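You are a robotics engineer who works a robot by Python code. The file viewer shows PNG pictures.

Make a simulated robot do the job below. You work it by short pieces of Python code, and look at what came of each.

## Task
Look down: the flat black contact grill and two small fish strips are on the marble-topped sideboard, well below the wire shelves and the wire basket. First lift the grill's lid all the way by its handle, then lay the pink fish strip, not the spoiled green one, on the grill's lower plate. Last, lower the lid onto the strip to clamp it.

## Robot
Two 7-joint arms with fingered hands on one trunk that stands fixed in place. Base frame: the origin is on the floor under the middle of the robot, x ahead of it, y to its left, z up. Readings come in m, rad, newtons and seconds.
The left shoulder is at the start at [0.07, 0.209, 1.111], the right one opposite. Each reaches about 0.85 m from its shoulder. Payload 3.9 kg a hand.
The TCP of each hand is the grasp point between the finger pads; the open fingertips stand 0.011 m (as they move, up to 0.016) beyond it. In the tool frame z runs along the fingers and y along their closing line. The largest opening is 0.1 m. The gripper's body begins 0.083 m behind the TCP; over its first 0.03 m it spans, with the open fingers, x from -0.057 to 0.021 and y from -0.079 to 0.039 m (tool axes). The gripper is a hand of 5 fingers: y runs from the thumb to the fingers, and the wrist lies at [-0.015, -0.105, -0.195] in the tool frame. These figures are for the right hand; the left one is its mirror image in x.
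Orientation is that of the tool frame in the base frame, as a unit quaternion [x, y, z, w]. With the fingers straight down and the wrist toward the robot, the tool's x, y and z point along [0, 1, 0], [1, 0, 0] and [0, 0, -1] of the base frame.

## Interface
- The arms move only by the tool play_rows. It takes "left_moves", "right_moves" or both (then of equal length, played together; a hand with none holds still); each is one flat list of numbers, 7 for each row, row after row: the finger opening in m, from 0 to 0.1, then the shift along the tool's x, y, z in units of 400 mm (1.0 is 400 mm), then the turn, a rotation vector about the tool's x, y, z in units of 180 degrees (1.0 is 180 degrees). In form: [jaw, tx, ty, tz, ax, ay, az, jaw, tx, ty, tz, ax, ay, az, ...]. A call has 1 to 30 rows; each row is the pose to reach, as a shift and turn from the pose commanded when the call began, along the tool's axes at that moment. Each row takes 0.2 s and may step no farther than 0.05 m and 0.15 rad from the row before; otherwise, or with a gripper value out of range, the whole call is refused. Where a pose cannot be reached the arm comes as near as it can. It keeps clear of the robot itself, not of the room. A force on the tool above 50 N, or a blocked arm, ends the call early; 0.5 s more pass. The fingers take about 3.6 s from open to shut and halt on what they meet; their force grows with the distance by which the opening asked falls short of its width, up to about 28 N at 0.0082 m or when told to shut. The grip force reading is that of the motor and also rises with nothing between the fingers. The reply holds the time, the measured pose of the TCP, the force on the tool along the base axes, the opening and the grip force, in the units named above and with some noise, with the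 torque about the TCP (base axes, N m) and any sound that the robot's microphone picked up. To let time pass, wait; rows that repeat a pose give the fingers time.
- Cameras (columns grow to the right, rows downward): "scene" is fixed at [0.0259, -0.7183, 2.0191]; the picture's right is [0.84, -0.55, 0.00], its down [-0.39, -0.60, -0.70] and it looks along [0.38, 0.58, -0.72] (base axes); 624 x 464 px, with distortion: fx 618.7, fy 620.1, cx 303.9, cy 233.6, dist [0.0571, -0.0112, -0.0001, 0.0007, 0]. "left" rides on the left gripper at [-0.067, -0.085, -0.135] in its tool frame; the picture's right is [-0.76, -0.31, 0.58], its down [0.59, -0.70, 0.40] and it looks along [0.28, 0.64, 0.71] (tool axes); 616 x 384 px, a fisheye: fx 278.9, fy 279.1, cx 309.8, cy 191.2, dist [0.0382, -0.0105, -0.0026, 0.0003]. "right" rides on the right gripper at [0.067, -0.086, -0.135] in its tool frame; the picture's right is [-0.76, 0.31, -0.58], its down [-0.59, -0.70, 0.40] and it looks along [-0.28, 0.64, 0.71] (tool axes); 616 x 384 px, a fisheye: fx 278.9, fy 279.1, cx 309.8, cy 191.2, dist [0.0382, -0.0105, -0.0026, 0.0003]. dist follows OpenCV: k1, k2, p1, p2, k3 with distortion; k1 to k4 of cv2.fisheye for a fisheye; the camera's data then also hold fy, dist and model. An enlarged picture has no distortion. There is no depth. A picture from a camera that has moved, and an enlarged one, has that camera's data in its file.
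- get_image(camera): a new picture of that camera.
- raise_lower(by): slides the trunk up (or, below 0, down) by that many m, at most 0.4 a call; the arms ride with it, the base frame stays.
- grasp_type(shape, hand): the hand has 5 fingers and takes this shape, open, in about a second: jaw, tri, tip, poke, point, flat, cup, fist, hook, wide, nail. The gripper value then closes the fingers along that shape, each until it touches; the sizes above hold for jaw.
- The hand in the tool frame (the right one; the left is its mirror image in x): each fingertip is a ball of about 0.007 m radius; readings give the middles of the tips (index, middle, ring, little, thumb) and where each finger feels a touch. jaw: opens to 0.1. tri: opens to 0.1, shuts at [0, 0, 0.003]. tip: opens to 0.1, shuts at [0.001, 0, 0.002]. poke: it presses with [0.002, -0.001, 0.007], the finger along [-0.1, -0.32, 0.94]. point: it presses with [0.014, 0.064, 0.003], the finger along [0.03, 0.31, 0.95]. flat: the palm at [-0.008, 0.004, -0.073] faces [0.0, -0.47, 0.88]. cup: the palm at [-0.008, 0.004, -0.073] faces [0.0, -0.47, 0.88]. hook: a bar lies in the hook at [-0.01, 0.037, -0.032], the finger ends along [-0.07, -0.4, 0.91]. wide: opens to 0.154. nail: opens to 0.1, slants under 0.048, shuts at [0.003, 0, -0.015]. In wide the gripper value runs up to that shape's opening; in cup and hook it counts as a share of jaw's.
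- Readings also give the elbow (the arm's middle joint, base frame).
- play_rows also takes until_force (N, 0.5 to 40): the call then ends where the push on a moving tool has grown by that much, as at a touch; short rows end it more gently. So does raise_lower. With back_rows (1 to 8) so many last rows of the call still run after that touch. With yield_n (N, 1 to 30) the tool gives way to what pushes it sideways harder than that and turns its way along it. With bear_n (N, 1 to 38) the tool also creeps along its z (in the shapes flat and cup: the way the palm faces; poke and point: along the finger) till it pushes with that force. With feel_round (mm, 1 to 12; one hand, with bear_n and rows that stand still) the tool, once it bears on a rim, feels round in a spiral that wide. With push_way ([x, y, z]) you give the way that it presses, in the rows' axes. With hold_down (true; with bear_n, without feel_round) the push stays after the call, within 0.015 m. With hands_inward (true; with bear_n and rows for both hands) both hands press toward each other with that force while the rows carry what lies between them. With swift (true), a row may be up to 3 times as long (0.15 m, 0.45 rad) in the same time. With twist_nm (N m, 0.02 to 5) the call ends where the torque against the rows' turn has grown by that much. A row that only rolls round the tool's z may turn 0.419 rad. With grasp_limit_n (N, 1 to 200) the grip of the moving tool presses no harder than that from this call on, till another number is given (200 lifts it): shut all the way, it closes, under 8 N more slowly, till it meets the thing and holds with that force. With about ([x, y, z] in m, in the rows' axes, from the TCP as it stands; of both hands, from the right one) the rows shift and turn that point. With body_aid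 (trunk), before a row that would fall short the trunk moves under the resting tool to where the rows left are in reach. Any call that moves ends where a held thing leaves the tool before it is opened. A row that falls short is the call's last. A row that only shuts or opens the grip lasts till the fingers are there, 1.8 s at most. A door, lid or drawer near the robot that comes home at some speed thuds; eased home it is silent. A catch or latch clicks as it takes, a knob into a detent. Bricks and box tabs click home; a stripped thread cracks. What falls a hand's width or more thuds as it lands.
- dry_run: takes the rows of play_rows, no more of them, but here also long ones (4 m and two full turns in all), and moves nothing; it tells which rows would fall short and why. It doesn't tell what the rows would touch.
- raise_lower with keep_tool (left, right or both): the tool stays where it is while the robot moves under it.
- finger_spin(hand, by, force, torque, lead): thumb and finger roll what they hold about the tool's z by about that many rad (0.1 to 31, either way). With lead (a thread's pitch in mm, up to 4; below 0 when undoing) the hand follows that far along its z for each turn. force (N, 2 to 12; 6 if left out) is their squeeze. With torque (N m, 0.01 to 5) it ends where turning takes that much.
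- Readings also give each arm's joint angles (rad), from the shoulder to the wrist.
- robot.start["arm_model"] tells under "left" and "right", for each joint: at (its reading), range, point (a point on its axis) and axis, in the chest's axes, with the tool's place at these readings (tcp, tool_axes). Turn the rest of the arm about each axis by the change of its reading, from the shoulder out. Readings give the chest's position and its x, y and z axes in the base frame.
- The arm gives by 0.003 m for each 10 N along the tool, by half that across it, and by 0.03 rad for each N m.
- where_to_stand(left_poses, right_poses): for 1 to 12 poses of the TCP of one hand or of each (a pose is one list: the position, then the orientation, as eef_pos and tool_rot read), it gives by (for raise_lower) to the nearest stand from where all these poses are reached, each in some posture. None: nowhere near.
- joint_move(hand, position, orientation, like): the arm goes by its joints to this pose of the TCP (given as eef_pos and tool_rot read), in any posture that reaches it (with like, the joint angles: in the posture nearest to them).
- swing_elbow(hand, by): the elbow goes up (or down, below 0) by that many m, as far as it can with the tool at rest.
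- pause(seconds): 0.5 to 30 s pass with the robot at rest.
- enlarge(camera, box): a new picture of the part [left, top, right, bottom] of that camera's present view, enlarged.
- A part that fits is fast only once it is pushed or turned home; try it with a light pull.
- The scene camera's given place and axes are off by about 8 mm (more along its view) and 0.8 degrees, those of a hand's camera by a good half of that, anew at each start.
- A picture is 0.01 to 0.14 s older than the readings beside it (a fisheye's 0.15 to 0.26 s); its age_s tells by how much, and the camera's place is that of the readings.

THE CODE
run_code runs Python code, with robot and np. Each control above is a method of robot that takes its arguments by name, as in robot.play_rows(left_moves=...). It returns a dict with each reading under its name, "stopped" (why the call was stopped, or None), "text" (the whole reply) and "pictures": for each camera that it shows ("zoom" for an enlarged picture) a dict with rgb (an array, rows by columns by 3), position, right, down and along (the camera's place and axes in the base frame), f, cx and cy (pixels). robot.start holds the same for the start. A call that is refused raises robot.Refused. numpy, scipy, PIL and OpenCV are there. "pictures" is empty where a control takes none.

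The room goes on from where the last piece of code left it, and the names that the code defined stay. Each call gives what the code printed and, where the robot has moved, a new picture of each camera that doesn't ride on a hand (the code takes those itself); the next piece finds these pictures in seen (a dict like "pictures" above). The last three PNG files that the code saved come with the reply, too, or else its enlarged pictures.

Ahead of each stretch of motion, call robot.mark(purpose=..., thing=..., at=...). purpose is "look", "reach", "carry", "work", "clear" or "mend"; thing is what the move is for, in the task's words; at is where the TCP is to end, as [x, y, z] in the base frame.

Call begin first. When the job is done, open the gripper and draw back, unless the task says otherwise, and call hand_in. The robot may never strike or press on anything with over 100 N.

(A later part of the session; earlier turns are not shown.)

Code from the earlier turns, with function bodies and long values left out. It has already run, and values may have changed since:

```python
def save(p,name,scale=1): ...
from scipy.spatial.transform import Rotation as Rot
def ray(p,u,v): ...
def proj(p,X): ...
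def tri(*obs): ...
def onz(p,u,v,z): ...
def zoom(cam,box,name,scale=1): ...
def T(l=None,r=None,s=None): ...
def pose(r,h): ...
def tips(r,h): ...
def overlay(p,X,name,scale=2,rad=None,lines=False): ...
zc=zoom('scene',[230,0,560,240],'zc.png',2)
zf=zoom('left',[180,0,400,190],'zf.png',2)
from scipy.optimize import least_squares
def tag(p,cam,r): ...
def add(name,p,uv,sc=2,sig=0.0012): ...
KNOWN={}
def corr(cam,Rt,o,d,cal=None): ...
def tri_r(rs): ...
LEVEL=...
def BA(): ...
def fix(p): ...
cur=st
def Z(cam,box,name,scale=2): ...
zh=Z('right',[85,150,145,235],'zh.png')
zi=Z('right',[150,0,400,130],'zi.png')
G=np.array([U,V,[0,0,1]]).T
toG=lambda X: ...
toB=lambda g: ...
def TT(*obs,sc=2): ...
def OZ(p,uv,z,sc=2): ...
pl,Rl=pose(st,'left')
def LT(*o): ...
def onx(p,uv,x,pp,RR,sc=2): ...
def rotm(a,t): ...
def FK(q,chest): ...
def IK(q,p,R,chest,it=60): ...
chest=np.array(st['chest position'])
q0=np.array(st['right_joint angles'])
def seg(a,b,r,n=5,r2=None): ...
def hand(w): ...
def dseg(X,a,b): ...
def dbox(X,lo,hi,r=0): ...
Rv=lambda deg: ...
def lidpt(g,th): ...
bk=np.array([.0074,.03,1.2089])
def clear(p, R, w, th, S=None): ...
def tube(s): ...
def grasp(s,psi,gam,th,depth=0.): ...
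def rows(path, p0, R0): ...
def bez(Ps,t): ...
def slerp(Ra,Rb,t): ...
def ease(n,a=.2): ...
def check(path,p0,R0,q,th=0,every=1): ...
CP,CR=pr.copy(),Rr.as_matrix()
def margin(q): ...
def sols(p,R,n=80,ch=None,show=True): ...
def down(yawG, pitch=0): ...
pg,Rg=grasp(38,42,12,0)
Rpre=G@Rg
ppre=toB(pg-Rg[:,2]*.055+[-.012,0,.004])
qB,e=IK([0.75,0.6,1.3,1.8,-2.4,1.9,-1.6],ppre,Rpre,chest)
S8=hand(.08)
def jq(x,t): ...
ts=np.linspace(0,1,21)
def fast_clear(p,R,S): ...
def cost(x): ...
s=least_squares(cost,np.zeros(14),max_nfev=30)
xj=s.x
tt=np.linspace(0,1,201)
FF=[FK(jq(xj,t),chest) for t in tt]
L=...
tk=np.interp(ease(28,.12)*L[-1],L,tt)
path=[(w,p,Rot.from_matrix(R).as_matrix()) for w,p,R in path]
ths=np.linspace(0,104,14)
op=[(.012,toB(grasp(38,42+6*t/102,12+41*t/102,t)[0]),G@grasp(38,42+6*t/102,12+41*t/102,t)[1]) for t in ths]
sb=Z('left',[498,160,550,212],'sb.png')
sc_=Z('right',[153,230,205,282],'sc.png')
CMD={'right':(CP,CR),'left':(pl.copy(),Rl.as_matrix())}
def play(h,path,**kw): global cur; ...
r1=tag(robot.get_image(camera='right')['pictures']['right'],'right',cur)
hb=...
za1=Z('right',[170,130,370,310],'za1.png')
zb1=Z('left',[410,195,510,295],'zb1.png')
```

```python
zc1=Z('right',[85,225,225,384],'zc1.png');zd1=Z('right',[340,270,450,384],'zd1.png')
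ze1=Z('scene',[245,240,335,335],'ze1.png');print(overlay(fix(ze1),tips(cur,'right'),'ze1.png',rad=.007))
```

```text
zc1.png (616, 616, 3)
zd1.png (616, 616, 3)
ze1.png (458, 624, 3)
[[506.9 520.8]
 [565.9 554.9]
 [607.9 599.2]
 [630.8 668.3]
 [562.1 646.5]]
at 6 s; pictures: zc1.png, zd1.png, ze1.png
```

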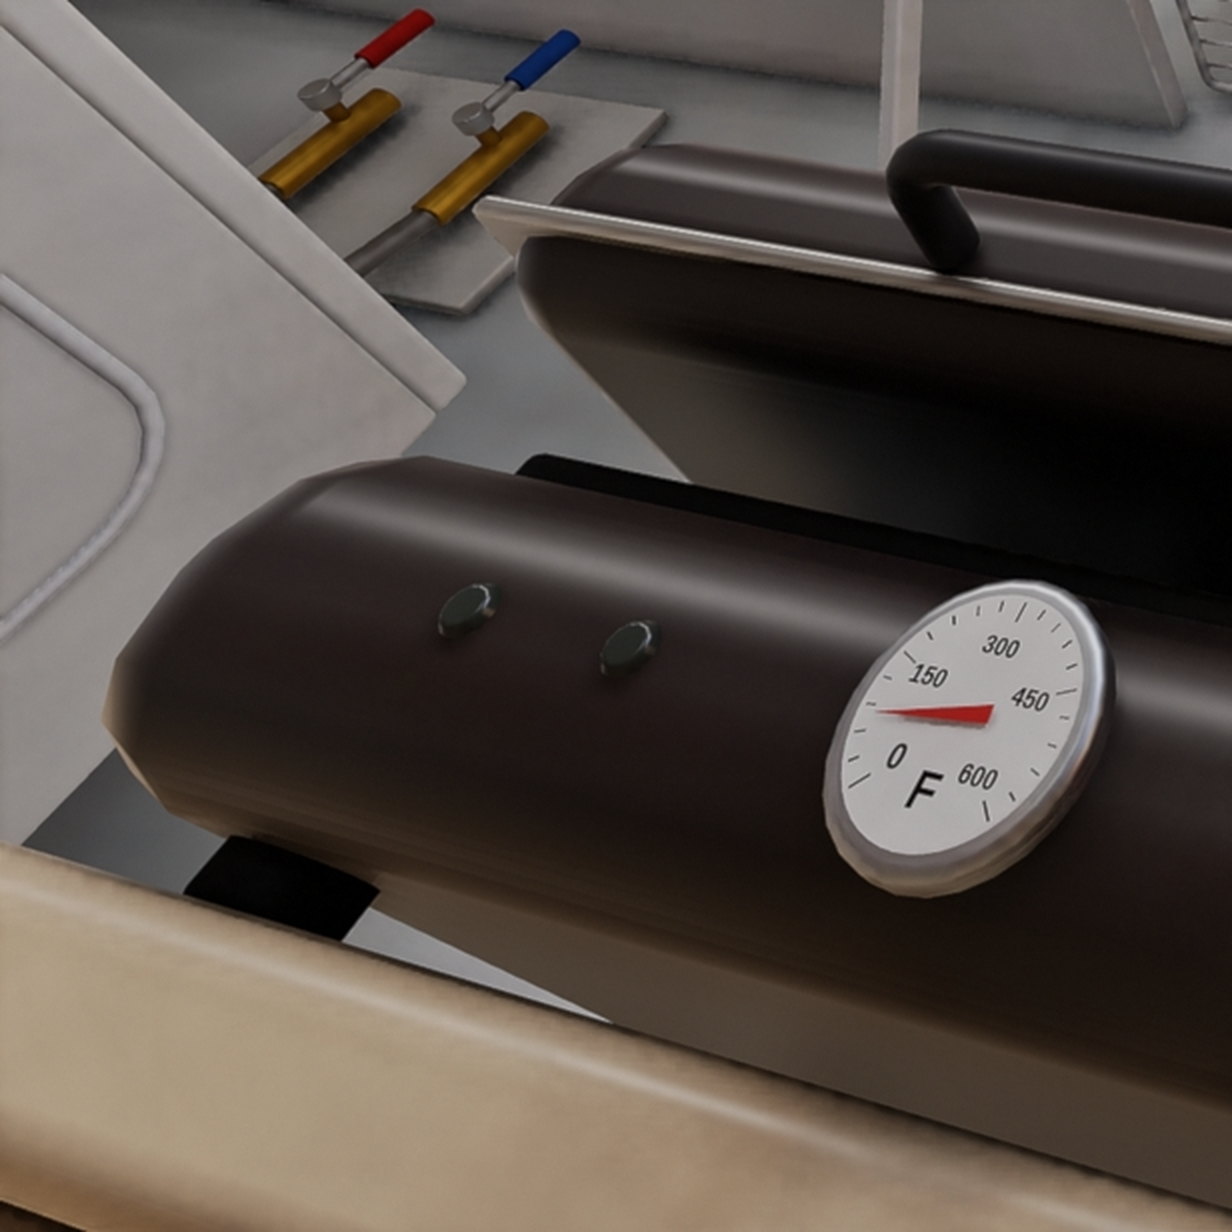

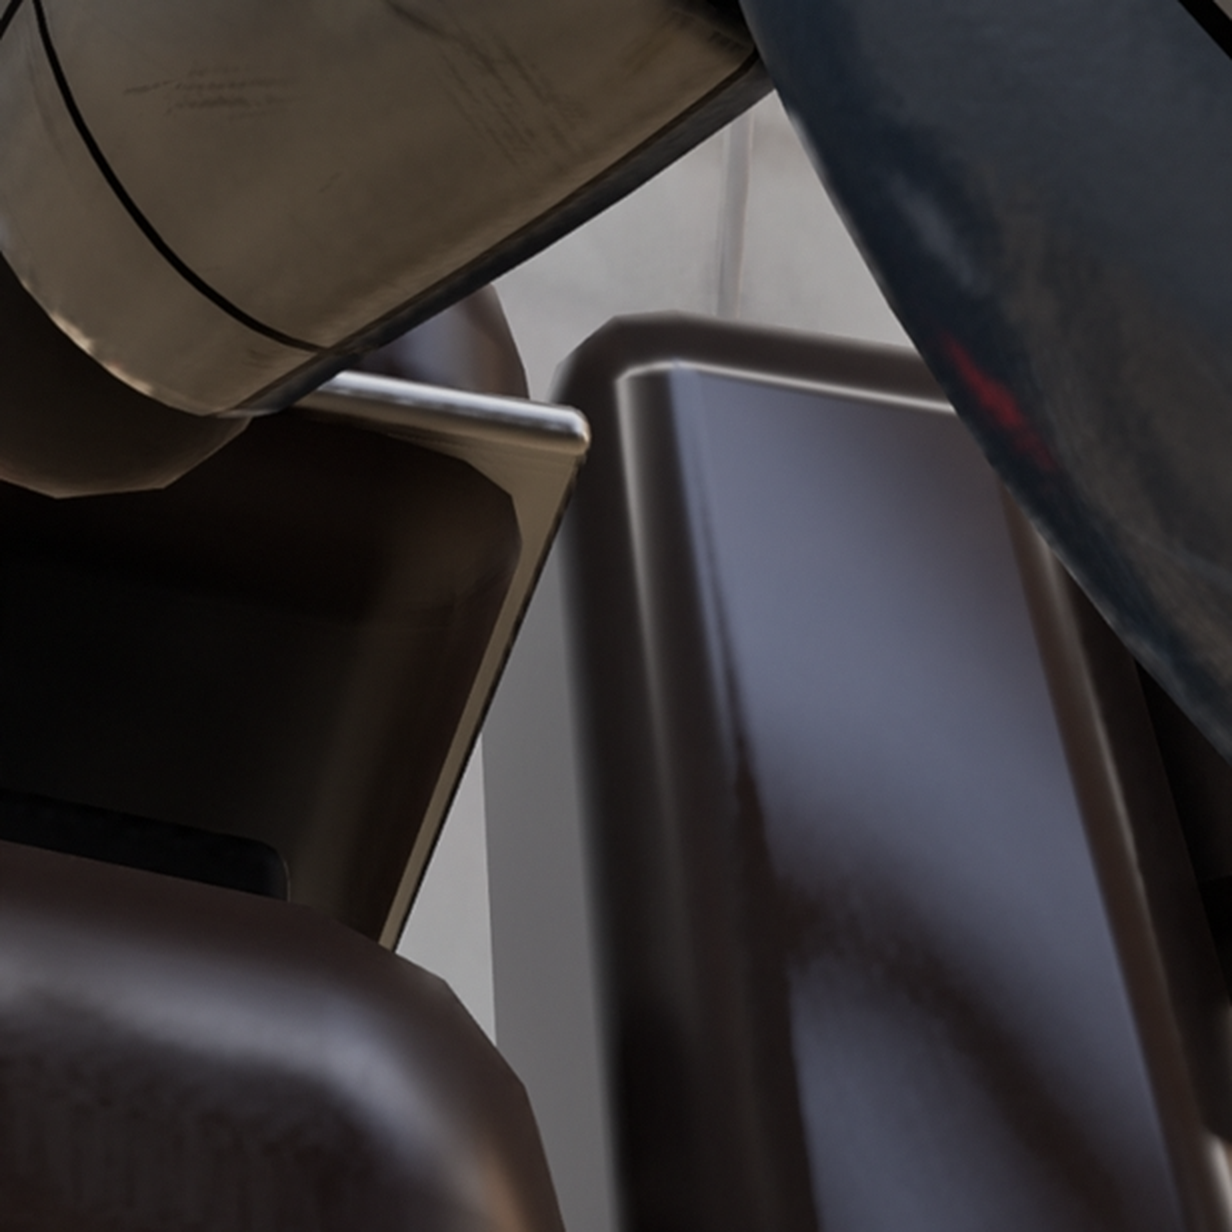

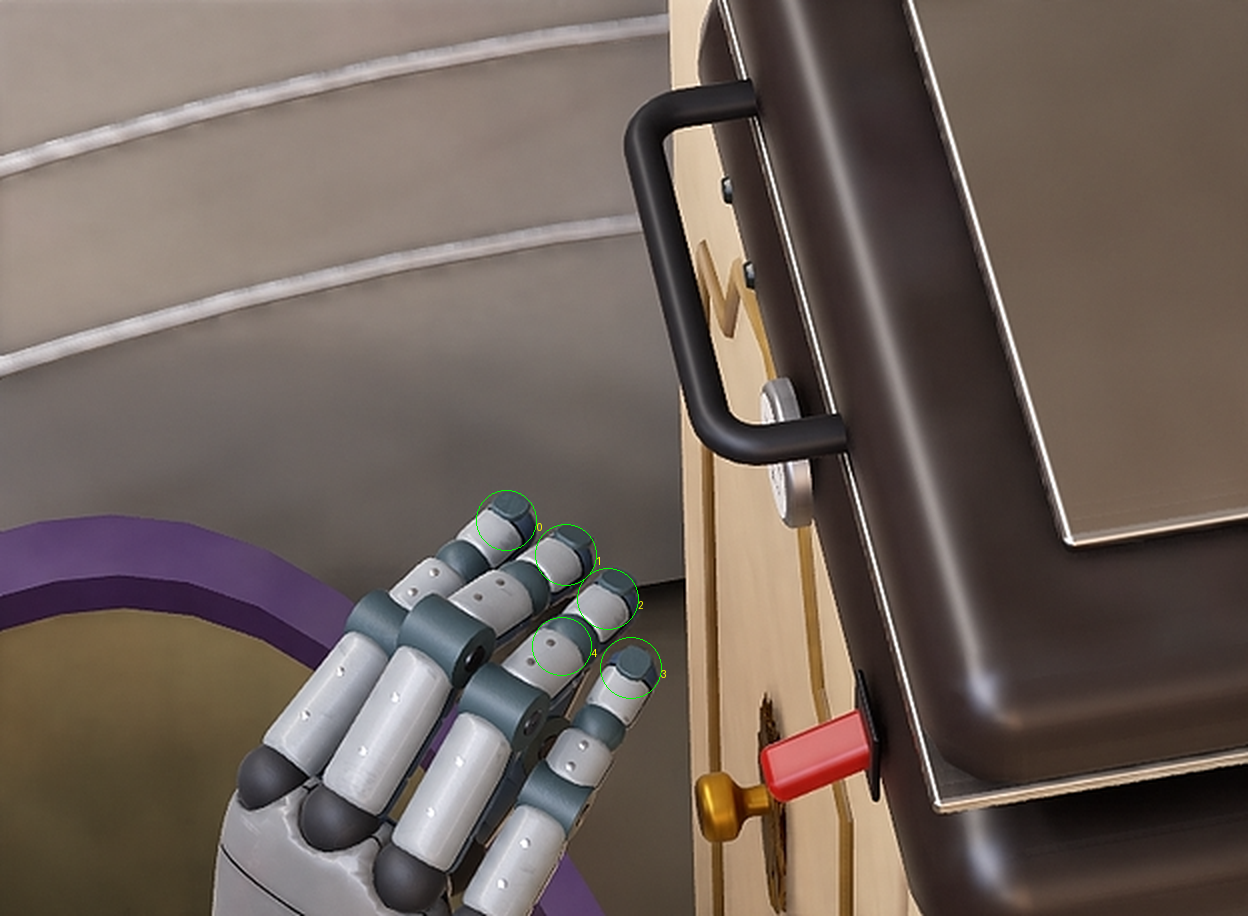

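```python
t1=tips(cur,'right')
for i in range(5): KNOWN[f'tq{i}']=t1[i]
for i,uv in enumerate([(507,521),(564,555),(608,600),(631,671)]): add(f'tq{i}',ze1,uv,sig=.001)
for i,uv in enumerate([(860,571),(908,506),(975,456),(1096,432),(838,577)]): add(f'tq{i}',zb1,uv,sig=.002)
for i,uv in [(0,(869,549)),(1,(971,622)),(2,(1081,676)),(4,(757,953))]: add(f'tq{i}',za1,uv,sig=.007)
add('rim FL',zc1,(481,207),sig=.002);add('rim FR',zd1,(579,430),sig=.003)
add('rim FR',sb,(314,846),sig=.0008);add('rim FR',sc_,(57,358),sig=.0008);add('rim FR',ze1,(939,807),sig=.0006)
add('lamp1',zc1,(462,609),sig=.002);add('lamp1',ze1,(724,190),sig=.0006);add('lamp1',zb1,(76,478),sig=.001)
add('lamp2',zc1,(625,646),sig=.002);add('lamp2',ze1,(746,275),sig=.0006);add('lamp2',zh,(451,395),sig=.001)
add('dial',zc1,(965,714),sig=.003);add('dial',zh,(628,667),sig=.0015)
add('bask botBR',za1,(760,482),sig=.003);add('bask topBR',za1,(817,428),sig=.003)
LEVEL.append(['lamp1','lamp2'])
P=BA()
C=np.mean([P['plate '+k] for k in('FL','FR','BR','BL')],0);C[2]=0
V=(P['rim FL']-P['rim FR'])+(P['plate FL']-P['plate FR'])+(P['plate BL']-P['plate BR']);V[2]=0;V/=np.linalg.norm(V)
U=np.cross(V,[0,0,1]);G=np.array([U,V,[0,0,1]]).T
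print(C,U)
for k in P:
    if k.split()[0] in('rim','hinge','handle','bask','red','strip','marbleFL','dial'): print(k,toG(P[k]))
print('brace top',TT((zi,(560,360)),(zc,(585,368)),(za1,(1003,230))));print('brace bottom',TT((zi,(812,795)),(zf,(1128,255))))
def lineV(*obs):  # (u,z) of a line along v seen in several pictures
    A=[];b=[]
    for p,uv in obs:
        o,d=ray(fix(p),(uv[0]+.5)/2-.5,(uv[1]+.5)/2-.5);o=toG(o);d=G.T@d;n=np.array([d[2],-d[0]]);n/=np.linalg.norm(n);A.append(n);b.append(n@o[[0,2]])
    x=np.linalg.lstsq(np.array(A),np.array(b),rcond=None)[0];return x,np.array(A)@x-b
print('bar',lineV((za1,(450,865)),(zc1,(1100,177)),(zb1,(480,414)),(zh,(480,606)),(ze1,(678,285))))
```

```text
plate FL [0.6137 0.1819 0.9368] [0.3, 0.3, 0.1]
plate FR [ 0.5293 -0.0402  0.9368] [0.4, 0.3, 0.5]
plate BR [ 0.7135 -0.1106  0.9362] [0.9, 0.9, 0.2]
plate BL [0.7988 0.1119 0.9362] [0.3, 0.4, 0.2]
rim FL [0.593  0.2358 0.9012] [0.0, 0.3, 0.3, 1.0]
rim FR [ 0.4777 -0.0649  0.9012] [1.0, 0.6, 0.2, 2.5, 0.6, 0.4, 0.2]
hinge BL [0.8574 0.0673 0.8978] [0.9, 0.4, 0.7]
hinge BR [ 0.7873 -0.1173  0.898 ] [0.9, 0.7, 0.4]
handle rootL [0.5549 0.137  0.9064] [1.1, 1.3, 1.0]
handle rootR [0.5144 0.034  0.9076] [2.0, 2.0, 0.8]
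handle corL [0.5272 0.1427 0.909 ] [0.7, 0.7, 0.4]
handle corR [0.4893 0.0471 0.9116] [1.2, 1.6, 0.7]
red tip [0.478  0.0099 0.8263] [0.2, 0.1, 0.4]
strip near [ 0.4679 -0.1362  0.8056] [0.9, 0.7, 1.0]
strip far [ 0.5622 -0.1475  0.8108] [2.0, 2.4, 1.4]
strip mid [ 0.5124 -0.1416  0.8098] [0.7, 1.0, 0.9]
knob1 [0.5952 0.2323 0.4628] [0.1, 0.4, 0.5]
tr0 [ 0.45   -0.1708  1.4013] [1.8, 6.0]
tr1 [ 0.4521 -0.1876  1.3974] [0.5, 5.5]
tr2 [ 0.452  -0.2044  1.4015] [0.6, 5.3]
tr3 [ 0.4472 -0.2193  1.4222] [1.3]
tr4 [ 0.3364 -0.1767  1.3977] [0.5, 7.2]
tl0 [0.4434 0.1841 1.3961] [0.8, 1.7]
tl1 [0.4451 0.2025 1.3921] [1.1, 3.8]
tl4 [0.3301 0.1907 1.3926] [0.9, 11.2]
tl2 [0.4458 0.2179 1.3958] [2.7]
marbleFL [0.6999 0.35   0.8017] [0.8, 0.8, 1.4]
marbleBL [1.1094 0.1939 0.8017] [0.2, 0.4]
topBL [1.1659 0.2254 0.7986] [0.6, 0.9]
topFL [0.6799 0.4158 0.7932] [1.0, 0.9]
flower [0.5867 0.1585 1.4536] [0.4, 1.5]
bask topFR [0.5472 0.1129 1.3807] [0.0, 0.1]
bask topBR [0.7204 0.0475 1.299 ] [0.4, 0.6, 4.4, 3.5]
bask botBR [0.6824 0.0613 1.2102] [2.0, 0.9, 3.2, 3.8]
bask botFR [0.513  0.1272 1.2908] [0.2, 0.5]
knob2 [ 0.469  -0.0968  0.4699] [0.2, 0.2]
cordtop [ 1.0572 -0.0267  0.923 ] [0.2, 2.2, 2.8]
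door1 [ 0.5268 -0.0007  0.6018] [0.5, 0.8, 0.5]
tq0 [0.4278 0.0421 0.9262] [0.2, 0.9, 5.6]
tq1 [0.434  0.0257 0.9268] [0.5, 2.0, 4.0]
tq2 [0.4356 0.0097 0.9265] [0.3, 2.3, 4.7]
tq3 [ 0.43   -0.0097  0.9262] [0.6, 1.2]
tq4 [0.4387 0.0387 0.8742] [2.5, 2.6]
lamp1 [0.5653 0.1703 0.8344] [0.3, 0.1, 0.1]
lamp2 [0.5546 0.1422 0.8344] [0.3, 0.1, 0.4]
dial [0.529  0.0878 0.8347] [0.5, 0.4]
sd [0.0007 0.0005 0.0013]
scene [ 1.7 -6.7  4. ] [-0.14  0.77  1.13]
left [-2.5  4.4  1.8] [ 0.56 -0.45  0.04]
right [ 1.2 -0.5 -3.8] [-0.23 -0.1   0.07]
[0.6638 0.0358 0.    ] [ 0.934  -0.3571  0.    ]
rim FL [-0.1376  0.1615  0.9012]
rim FR [-0.1379 -0.1605  0.9012]
hinge BL [0.1695 0.0985 0.8978]
hinge BR [ 0.17   -0.0988  0.898 ]
handle rootL [-0.1378  0.0557  0.9064]
handle rootR [-0.1389 -0.055   0.9076]
handle corL [-0.1658  0.051   0.909 ]
handle corR [-0.167  -0.0517  0.9116]
red tip [-0.1643 -0.0905  0.8263]
strip near [-0.1215 -0.2306  0.8056]
strip far [-0.0295 -0.2075  0.8108]
strip mid [-0.0781 -0.2197  0.8098]
marbleFL [-0.0785  0.3064  0.8017]
bask topFR [-0.1365  0.0304  1.3807]
bask topBR [0.0487 0.0312 1.299 ]
bask botBR [0.0083 0.0305 1.2102]
bask botFR [-0.1736  0.0315  1.2908]
dial [-0.1445  0.0005  0.8347]
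brace top (array([0.6452, 0.0009, 1.3872]), array([-0.0049, -0.0392,  1.3872]), [0.0007, 0.0009, 0.0012])
brace bottom (array([ 1.033 , -0.146 ,  1.1101]), array([ 0.4098, -0.0379,  1.1101]), [0.0006, 0.0006])
bar (array([-0.1686,  0.9084]), array([-0.0005,  0.0004,  0.0004, -0.0006,  0.0002]))
at 6 s; pictures: none, as the robot has not moved
```

```python
br=np.array([[-0.0049,-0.0392,1.3872],[0.4098,-0.0379,1.1101]]);bk=np.array([.0083,.0305,1.2102]);HG=np.array([.147,0,.887]);SH=toG([.07,-.208,1.1118]);ZT=.8015
def tube(s):
    if s<=0: return np.array([-.1686,-.0428-s,.9084]),0.
    b=np.radians(s);return np.array([-.1561-.0125*np.cos(b),-.0428-.0125*np.sin(b),.9084]),s
def hand(w):
    S=[];h=w/2+.007
    def fing(x,m,pip,tip,ty,zmax,r=.008):
        m,pip,tip=map(np.array,(m,pip,tip));L=np.linalg.norm(tip-m)
        a=np.arcsin((ty-m[0])/L)-np.arcsin((tip[0]-m[0])/L);M=np.array([[np.cos(a),np.sin(a)],[-np.sin(a),np.cos(a)]])
        p=m+M@(pip-m);t=m+M@(tip-m);ex=max(0,t[1]-zmax);t[1]-=ex;p+=[np.sign(ty)*ex,-ex/2]
        return seg([x[0],*m],[x[1],*p],.011,5,r+.0005)+seg([x[1],*p],[x[2],*t],r+.0005,5,.007)
    S+=fing((.01,.007,.006),(.029,-.076),(.044,-.035),(.056,0),h,.003)
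    S+=fing((-.01,-.011,-.011),(.031,-.078),(.057,-.04),(.057,.004),h,.004)
    S+=fing((-.028,-.028,-.028),(.027,-.078),(.05,-.04),(.058,0),h+.001,0)
    S+=fing((-.046,-.044,-.043),(.018,-.085),(.035,-.048),(.054,-.021),h+.001,-.012)
    S+=fing((.002,0,0),(-.028,-.094),(-.06,-.019),(-.058,.003),-h-.001,.003,.009)
    S+=seg([0.005,-.03,-.095],[0.003,-.028-.2*(w-.012),-.06],.018,3,.013)
    for x in(.008,-.017,-.042): S+=seg([x,.02,-.085],[x*.6-.006,-.04,-.125],.016,5,.022)
    S+=seg([-.015,-.06,-.145],[-.015,-.105,-.195],.042,3,.048)
    S+=[np.array([.067,-.092,-.142,.025])]
    return np.array(S)
def clear(p,R,w,th,S=None):
    S=hand(w) if S is None else S;X=p+S[:,:3]@R.T;r=S[:,3];XL=lidpt(X,-th)
    d=dict(brace=dseg(X,br[0],br[-1])-.008,
     lid=np.minimum(dbox(XL,[-.137,-.16,.878],[.137,.16,.935],.018),dbox(XL,[-.1385,-.162,.8995],[.1385,.162,.903])),
     basket=dbox((X-bk)@Rv(24),[-.2,0,0],[0,.35,.1]),
     base=np.minimum(dbox(X,[-.137,-.16,.81],[.137,.16,.86],.018),dbox(X,[-.123,-.146,.85],[.123,.146,.866])),
     switch=dbox(X,[-.166,-.103,.82],[-.137,-.08,.845]),dial=dbox(X,[-.146,-.022,.813],[-.137,.022,.857]),
     table=dbox(X,[-.128,-.9,0],[.41,.365,ZT]),
     juicer=np.minimum(dbox(X,[.045,-.31,.79],[.18,-.2,1.03]),np.minimum(dbox(X,[.005,-.51,.6],[.225,-.29,1.06],.05),dbox(X,[.07,-.445,.79],[.16,-.355,1.165]))),
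     shelf=dbox(X,[-.11,-.085,1.385],[.41,.9,1.7]))
    return {k:round(float((v-r).min()),4) for k,v in d.items()}
pg,Rg=grasp(38,38,16,0)
p0,R0=CMD['right']
path=[(.038-.006*t,p0+(toB(pg)-[0,0,.002]-p0)*t,slerp(R0,G@Rg,t)) for t in ease(6,.3)]
check(path,p0,R0,np.array(cur['right_joint angles']))
print(clear(pg,Rg,.032,0))
r=play('right',path)
hb=np.array([tube(s)[0] for s in(-.04,0,38,90)])
za2=Z('right',[220,190,390,340],'za2.png');overlay(fix(za2),np.r_[toB(hb),tips(cur,'right')],'za2.png',rad=.006)
zb2=Z('left',[435,195,505,255],'zb2.png')
ze2=Z('scene',[255,245,335,325],'ze2.png')
print(toG(tips(cur,'right'))-pg)
```

```text
0 [0.436 0.037 0.898] st 0.005 0.008 [ 0.2   0.5   1.97  1.74 -2.71  1.49 -1.22] e0.000 sw0.45 elb [ 0.13 -0.32  0.85] [('switch', 0.0412), ('lid', 0.0539)]
1 [0.448 0.04  0.9  ] st 0.012 0.020 [ 0.22  0.47  1.98  1.69 -2.72  1.5  -1.21] e0.000 sw0.46 elb [ 0.14 -0.31  0.85] [('switch', 0.033), ('lid', 0.0443)]
2 [0.461 0.042 0.902] st 0.013 0.021 [ 0.24  0.44  1.99  1.65 -2.72  1.51 -1.21] e0.000 sw0.47 elb [ 0.15 -0.31  0.85] [('switch', 0.025), ('lid', 0.0341)]
3 [0.474 0.045 0.904] st 0.013 0.021 [ 0.27  0.4   1.99  1.6  -2.72  1.52 -1.2 ] e0.000 sw0.48 elb [ 0.15 -0.3   0.85] [('switch', 0.0212), ('lid', 0.024)]
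4 [0.486 0.047 0.906] st 0.012 0.020 [ 0.29  0.37  2.    1.55 -2.73  1.54 -1.2 ] e0.000 sw0.49 elb [ 0.16 -0.29  0.85] [('lid', 0.0147), ('switch', 0.0215)]
5 [0.491 0.048 0.906] st 0.005 0.008 [ 0.3   0.36  2.01  1.53 -2.73  1.54 -1.19] e0.000 sw0.49 elb [ 0.16 -0.28  0.85] [('lid', 0.011), ('switch', 0.0204)]
{'brace': 0.4483, 'lid': 0.0115, 'basket': 0.329, 'base': 0.0289, 'switch': 0.0216, 'dial': 0.0297, 'table': 0.0687, 'juicer': 0.2175, 'shelf': 0.4436}
clock: 7.7
right_eef_pos: [0.4901, 0.0484, 0.9065]
right_tool_rot: [0.359, 0.485, 0.641, 0.474]
right_ft_force: [-0.5, -0.1, 0.7]
right_ft_torque: [0.0, 0.01, 0.01]
right_gripper_width: 0.0324
right_gripper_force: 0.1
right_shape: jaw
right_fingertips: [[0.0061, 0.0233, 0.0035], [-0.0111, 0.0235, 0.0036], [-0.0275, 0.024, 0.0005], [-0.0439, 0.0257, -0.0108], [-0.0002, -0.0231, 0.0022]]
right_joint angles: [0.375, 0.387, 1.911, 1.546, -2.662, 1.599, -1.267]
right_elbow: [0.1795, -0.2909, 0.8562]
right joints allow a turn about the tool's z of: [6.283, -2.443]
trunk travel left (down, up): [-0.753, 0.087]
chest position: [-0.0003, 0.0008, 1.1113]
chest axes: [[1.0, 0.0, -0.0001], [0.0, 1.0, 0.0], [0.0001, 0.0, 1.0]]
err(G) [-0.0008  0.0002  0.0001] [-0.0023  0.0036 -0.001 ] posG [-0.1668 -0.0503  0.9065] F(G) [-0.4313 -0.272   0.7   ]
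za2.png (616, 616, 3)
zb2.png (616, 616, 3)
ze2.png (458, 624, 3)
[[-0.0069  0.0032  0.0215]
 [ 0.0037 -0.0103  0.0217]
 [ 0.0113 -0.0252  0.0213]
 [ 0.0125 -0.0451  0.0199]
 [ 0.0059  0.0053 -0.0235]]
at 8 s; pictures: scene, za2.png, zb2.png, ze2.png
```

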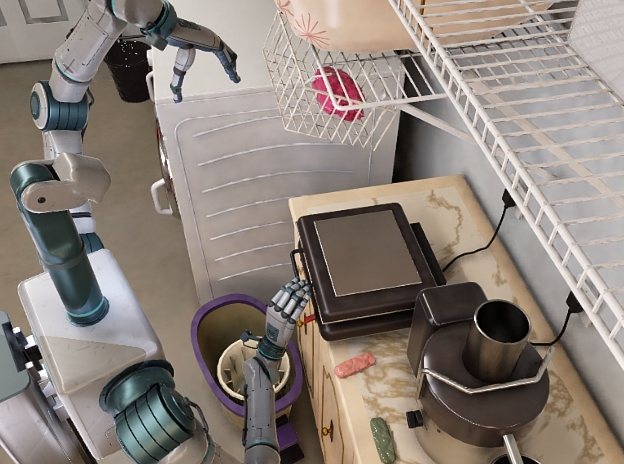

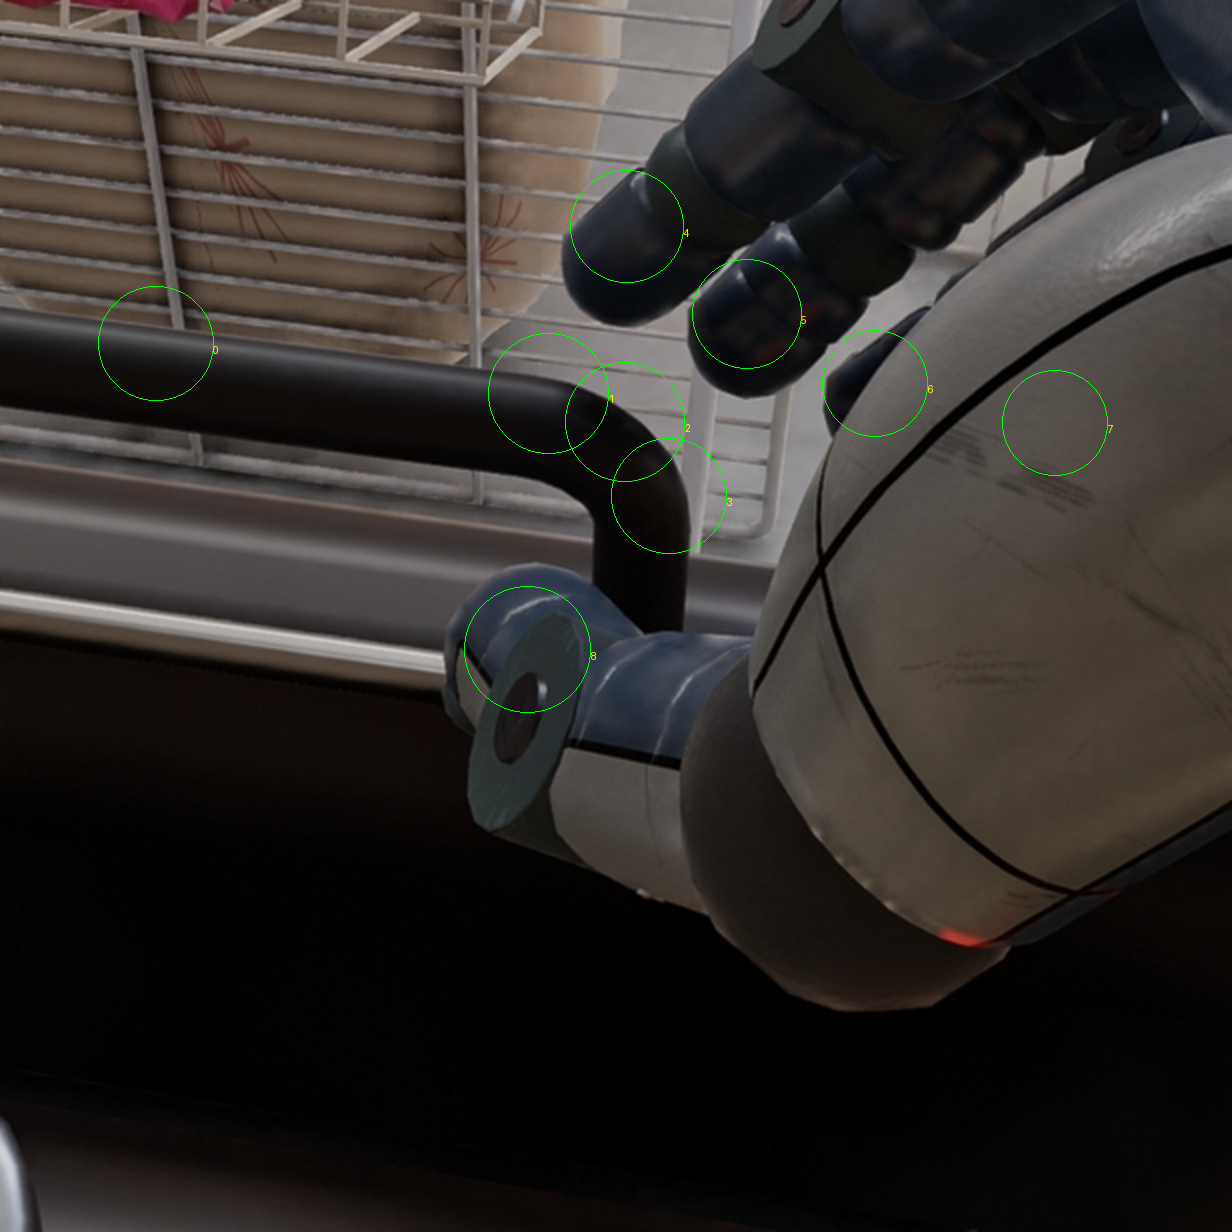

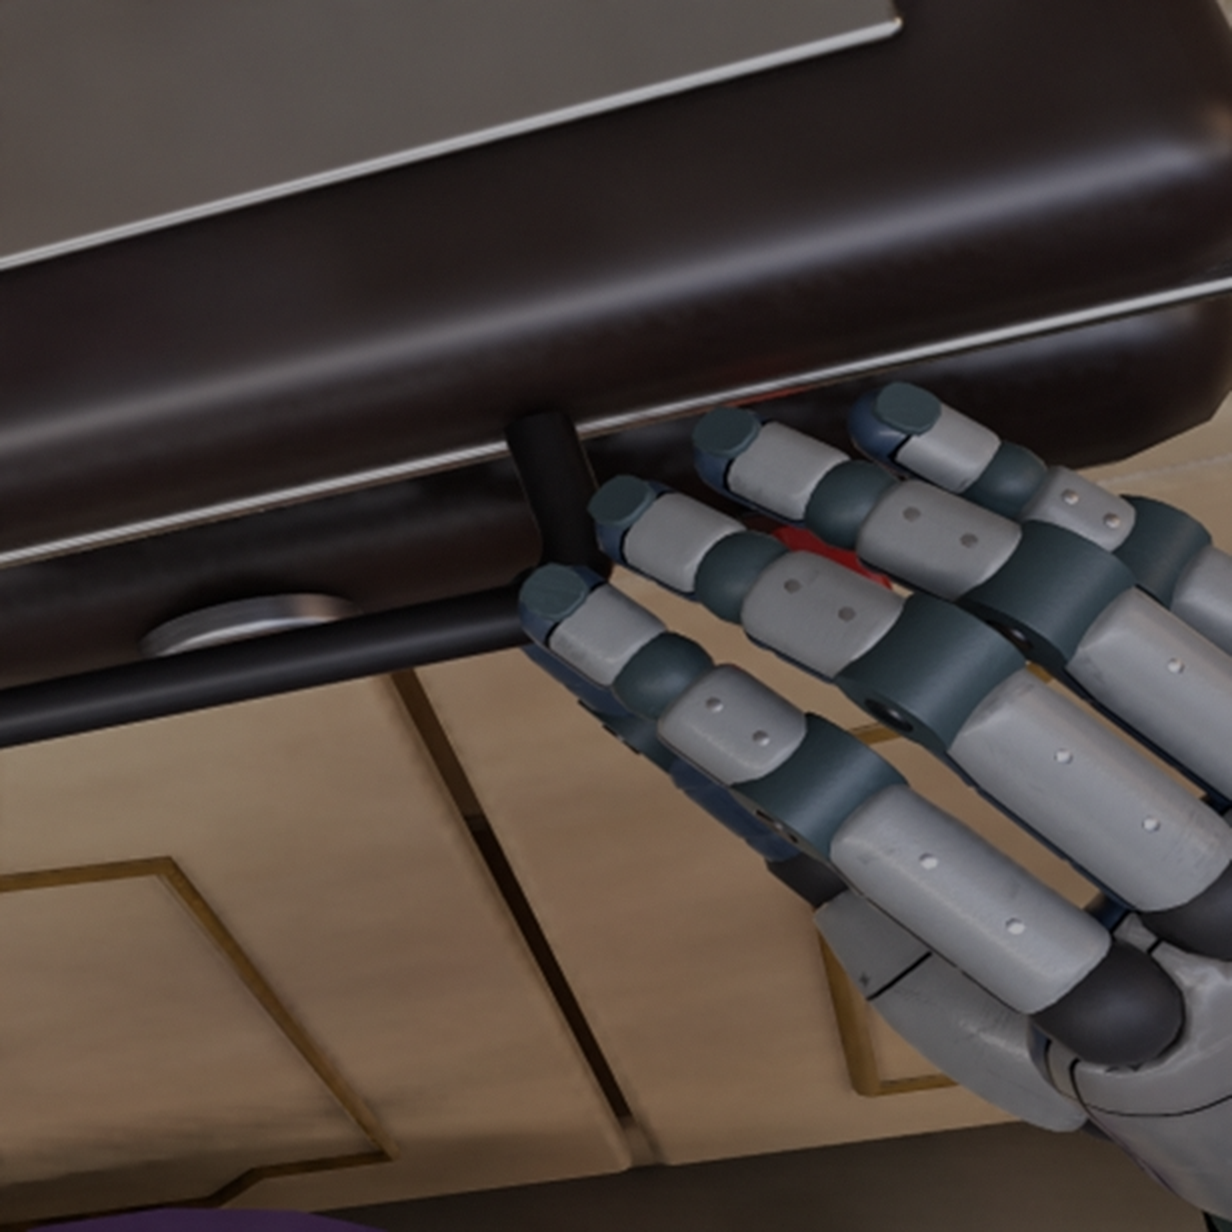

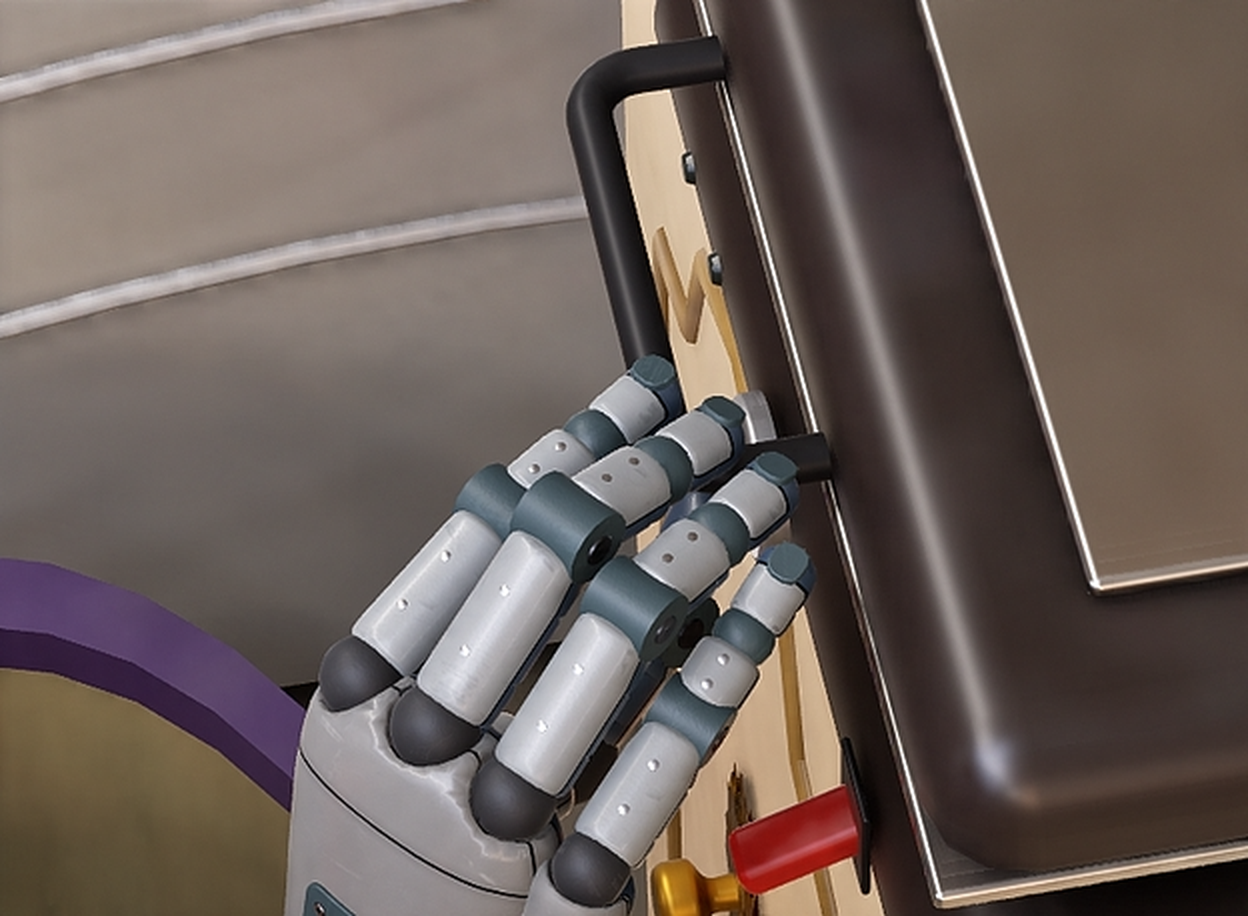

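```python
pg,Rg=grasp(38,38,16,0,.002)
p0,R0=CMD['right']
path=[(.026,toB(pg),G@Rg),(0,toB(pg),G@Rg)]
r=play('right',path,grasp_limit_n=18)
za3=Z('right',[220,190,390,340],'za3.png')
zb3=Z('left',[435,195,505,255],'zb3.png')
print(toG(tips(cur,'right'))-tube(38)[0])
```

```text
clock: 10.2
right_eef_pos: [0.4919, 0.0476, 0.9102]
right_tool_rot: [0.361, 0.486, 0.64, 0.474]
right_ft_force: [1.2, 0.2, 0.1]
right_ft_torque: [-0.01, -0.02, 0.0]
right_gripper_width: 0.0062
right_gripper_force: 15.7
right_shape: jaw
right_fingertips: [[0.0056, 0.0092, 0.0031], [-0.0113, 0.0074, 0.0038], [-0.0277, 0.0039, 0.0016], [-0.043, 0.0057, -0.0109], [0.0001, -0.0102, 0.0018]]
right_touch: [[0.0062, 0.0056, 0.0021], [-0.0091, 0.0042, 0.0047], -, -, [0.0, -0.0051, 0.0019]]
right_joint angles: [0.38, 0.391, 1.913, 1.552, -2.651, 1.59, -1.267]
right_elbow: [0.1842, -0.2918, 0.8583]
right joints allow a turn about the tool's z of: [6.283, -2.443]
trunk travel left (down, up): [-0.753, 0.087]
chest position: [-0.0003, 0.0007, 1.1113]
chest axes: [[1.0, 0.0, -0.0002], [0.0, 1.0, 0.0001], [0.0002, -0.0001, 1.0]]
err(G) [-0.0004 -0.001   0.0012] [-0.0041  0.0075 -0.0032] posG [-0.1648 -0.0504  0.9102] F(G) [1.0494 0.6154 0.1   ]
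za3.png (616, 616, 3)
zb3.png (616, 616, 3)
[[-0.0019  0.0049  0.0115]
 [ 0.0094 -0.0078  0.0099]
 [ 0.0185 -0.0214  0.0059]
 [ 0.018  -0.0412  0.0043]
 [ 0.0046  0.003  -0.0075]]
at 10 s; pictures: scene, za3.png, zb3.png
```

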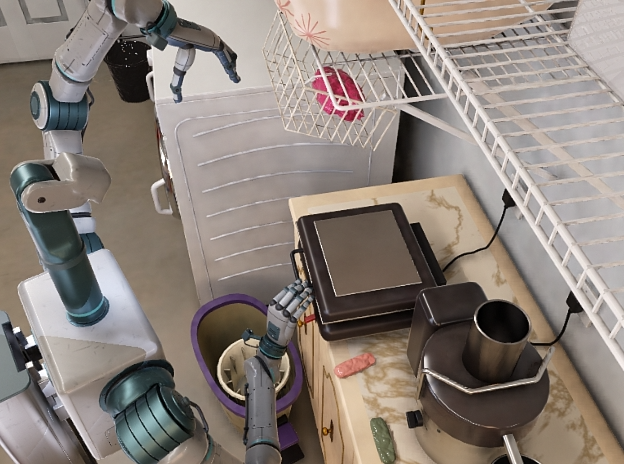

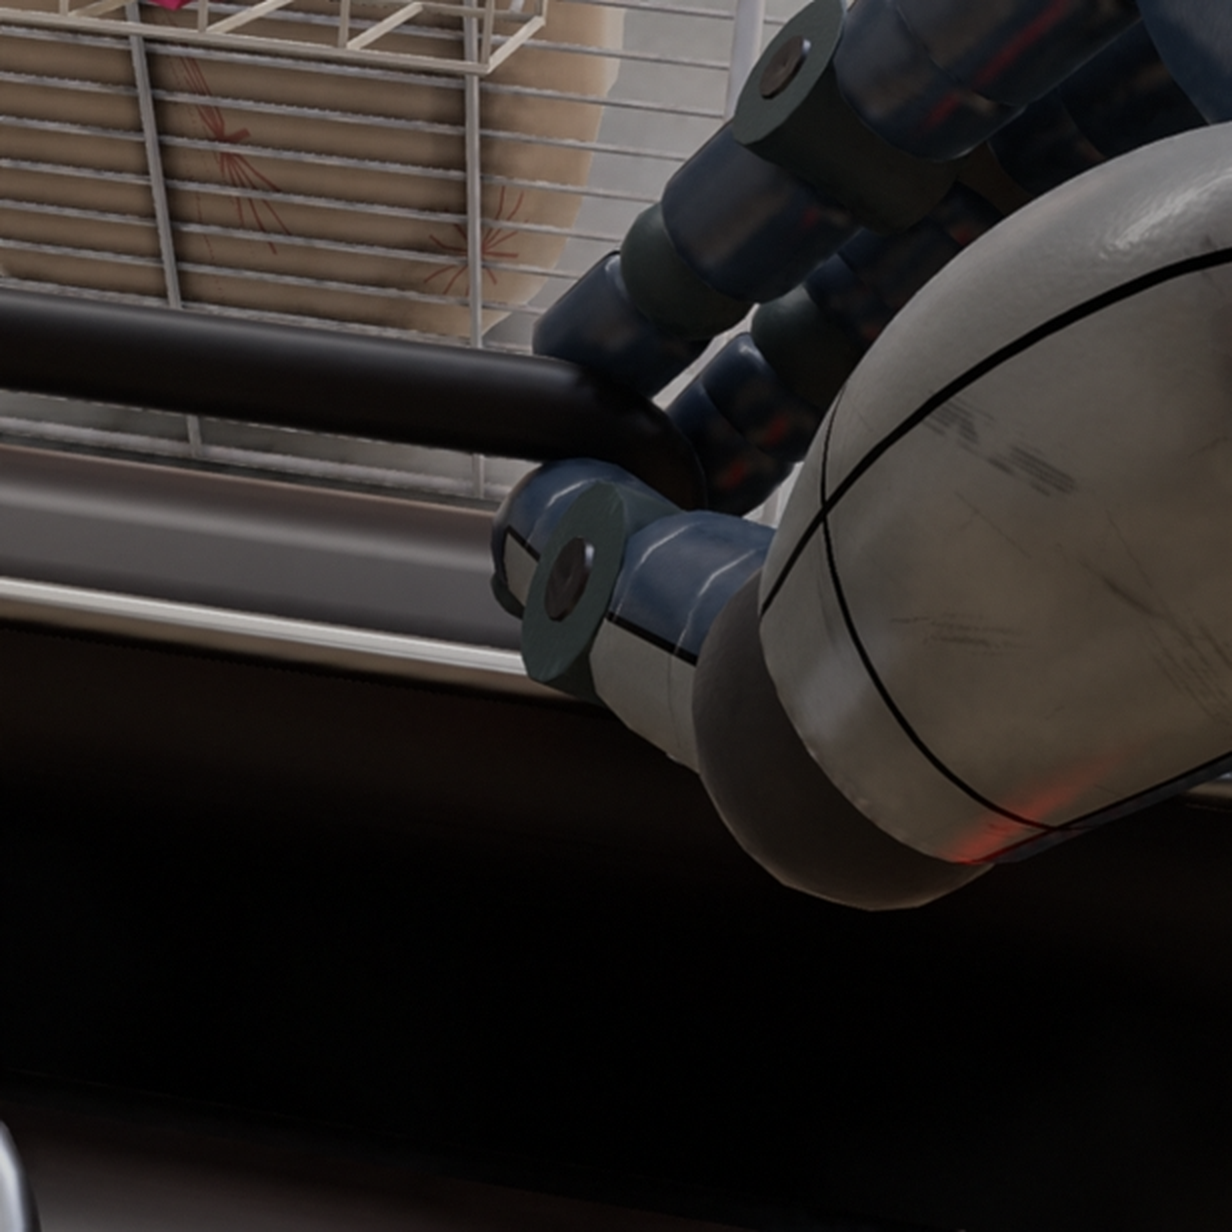

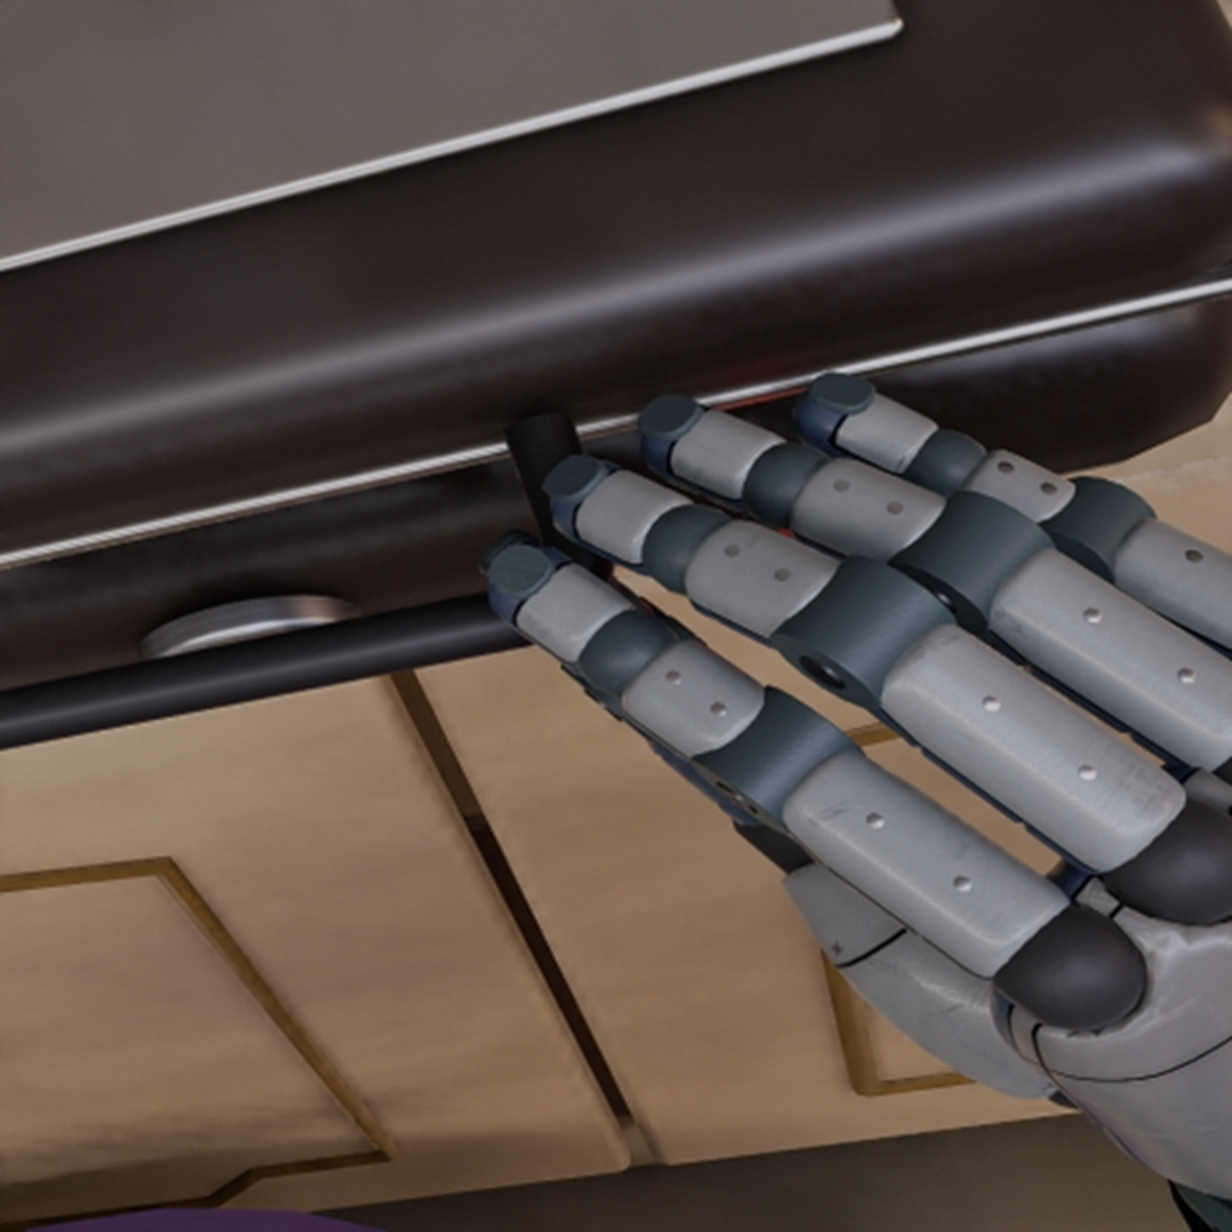

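```python
OFF=Rg[:,2]*.004
def lidpose(th,gam=None,psi=None,off=None):
    gam=16+.36*th if gam is None else gam;psi=38+.08*th if psi is None else psi
    p,R=grasp(38,psi,gam,th,-.002);return toB(p+Rv(th)@(OFF if off is None else off)),G@R
ths=ease(7,.3)*24
path=[(0,*lidpose(t)) for t in ths]
robot.mark(purpose='work',thing="lift the grill's lid by its handle",at=[float(x) for x in lidpose(98)[0]])
r=play('right',path)
za4=Z('right',[220,190,390,340],'za4.png')
zb4=Z('left',[360,90,540,250],'zb4.png')
ze4=Z('scene',[275,160,460,350],'ze4.png')
```

```text
clock: 12.0
right_eef_pos: [0.5216, 0.0364, 1.0373]
right_tool_rot: [0.472, 0.481, 0.639, 0.372]
right_ft_force: [-3.4, 2.6, -3.7]
right_ft_torque: [0.0, 0.0, -0.03]
right_gripper_width: 0.0032
right_gripper_force: 18.1
right_shape: jaw
right_fingertips: [[0.0052, 0.0082, 0.0015], [-0.0105, 0.0066, 0.0039], [-0.0279, 0.0027, 0.0011], [-0.043, 0.0057, -0.0109], [0.0001, -0.0102, 0.0018]]
right_touch: [[0.0043, 0.004, -0.0001], [-0.0094, 0.0023, 0.0038], -, -, [0.0, -0.0059, 0.0015]]
right_joint angles: [0.41, 0.415, 2.082, 1.983, -2.044, 1.25, -1.433]
right_elbow: [0.1931, -0.3012, 0.863]
right joints allow a turn about the tool's z of: [1.571, -1.745]
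trunk travel left (down, up): [-0.753, 0.087]
chest position: [-0.0009, 0.0016, 1.111]
chest axes: [[1.0, 0.0001, 0.0004], [-0.0001, 1.0, -0.0006], [-0.0004, 0.0006, 1.0]]
err(G) [-0.0045 -0.0009  0.0039] [-0.0051  0.003   0.0034] posG [-0.1331 -0.0502  1.0373] F(G) [-4.1043  1.2142 -3.7   ]
za4.png (616, 616, 3)
zb4.png (616, 616, 3)
ze4.png (458, 624, 3)
at 12 s; pictures: scene, za4.png, zb4.png, ze4.png
```

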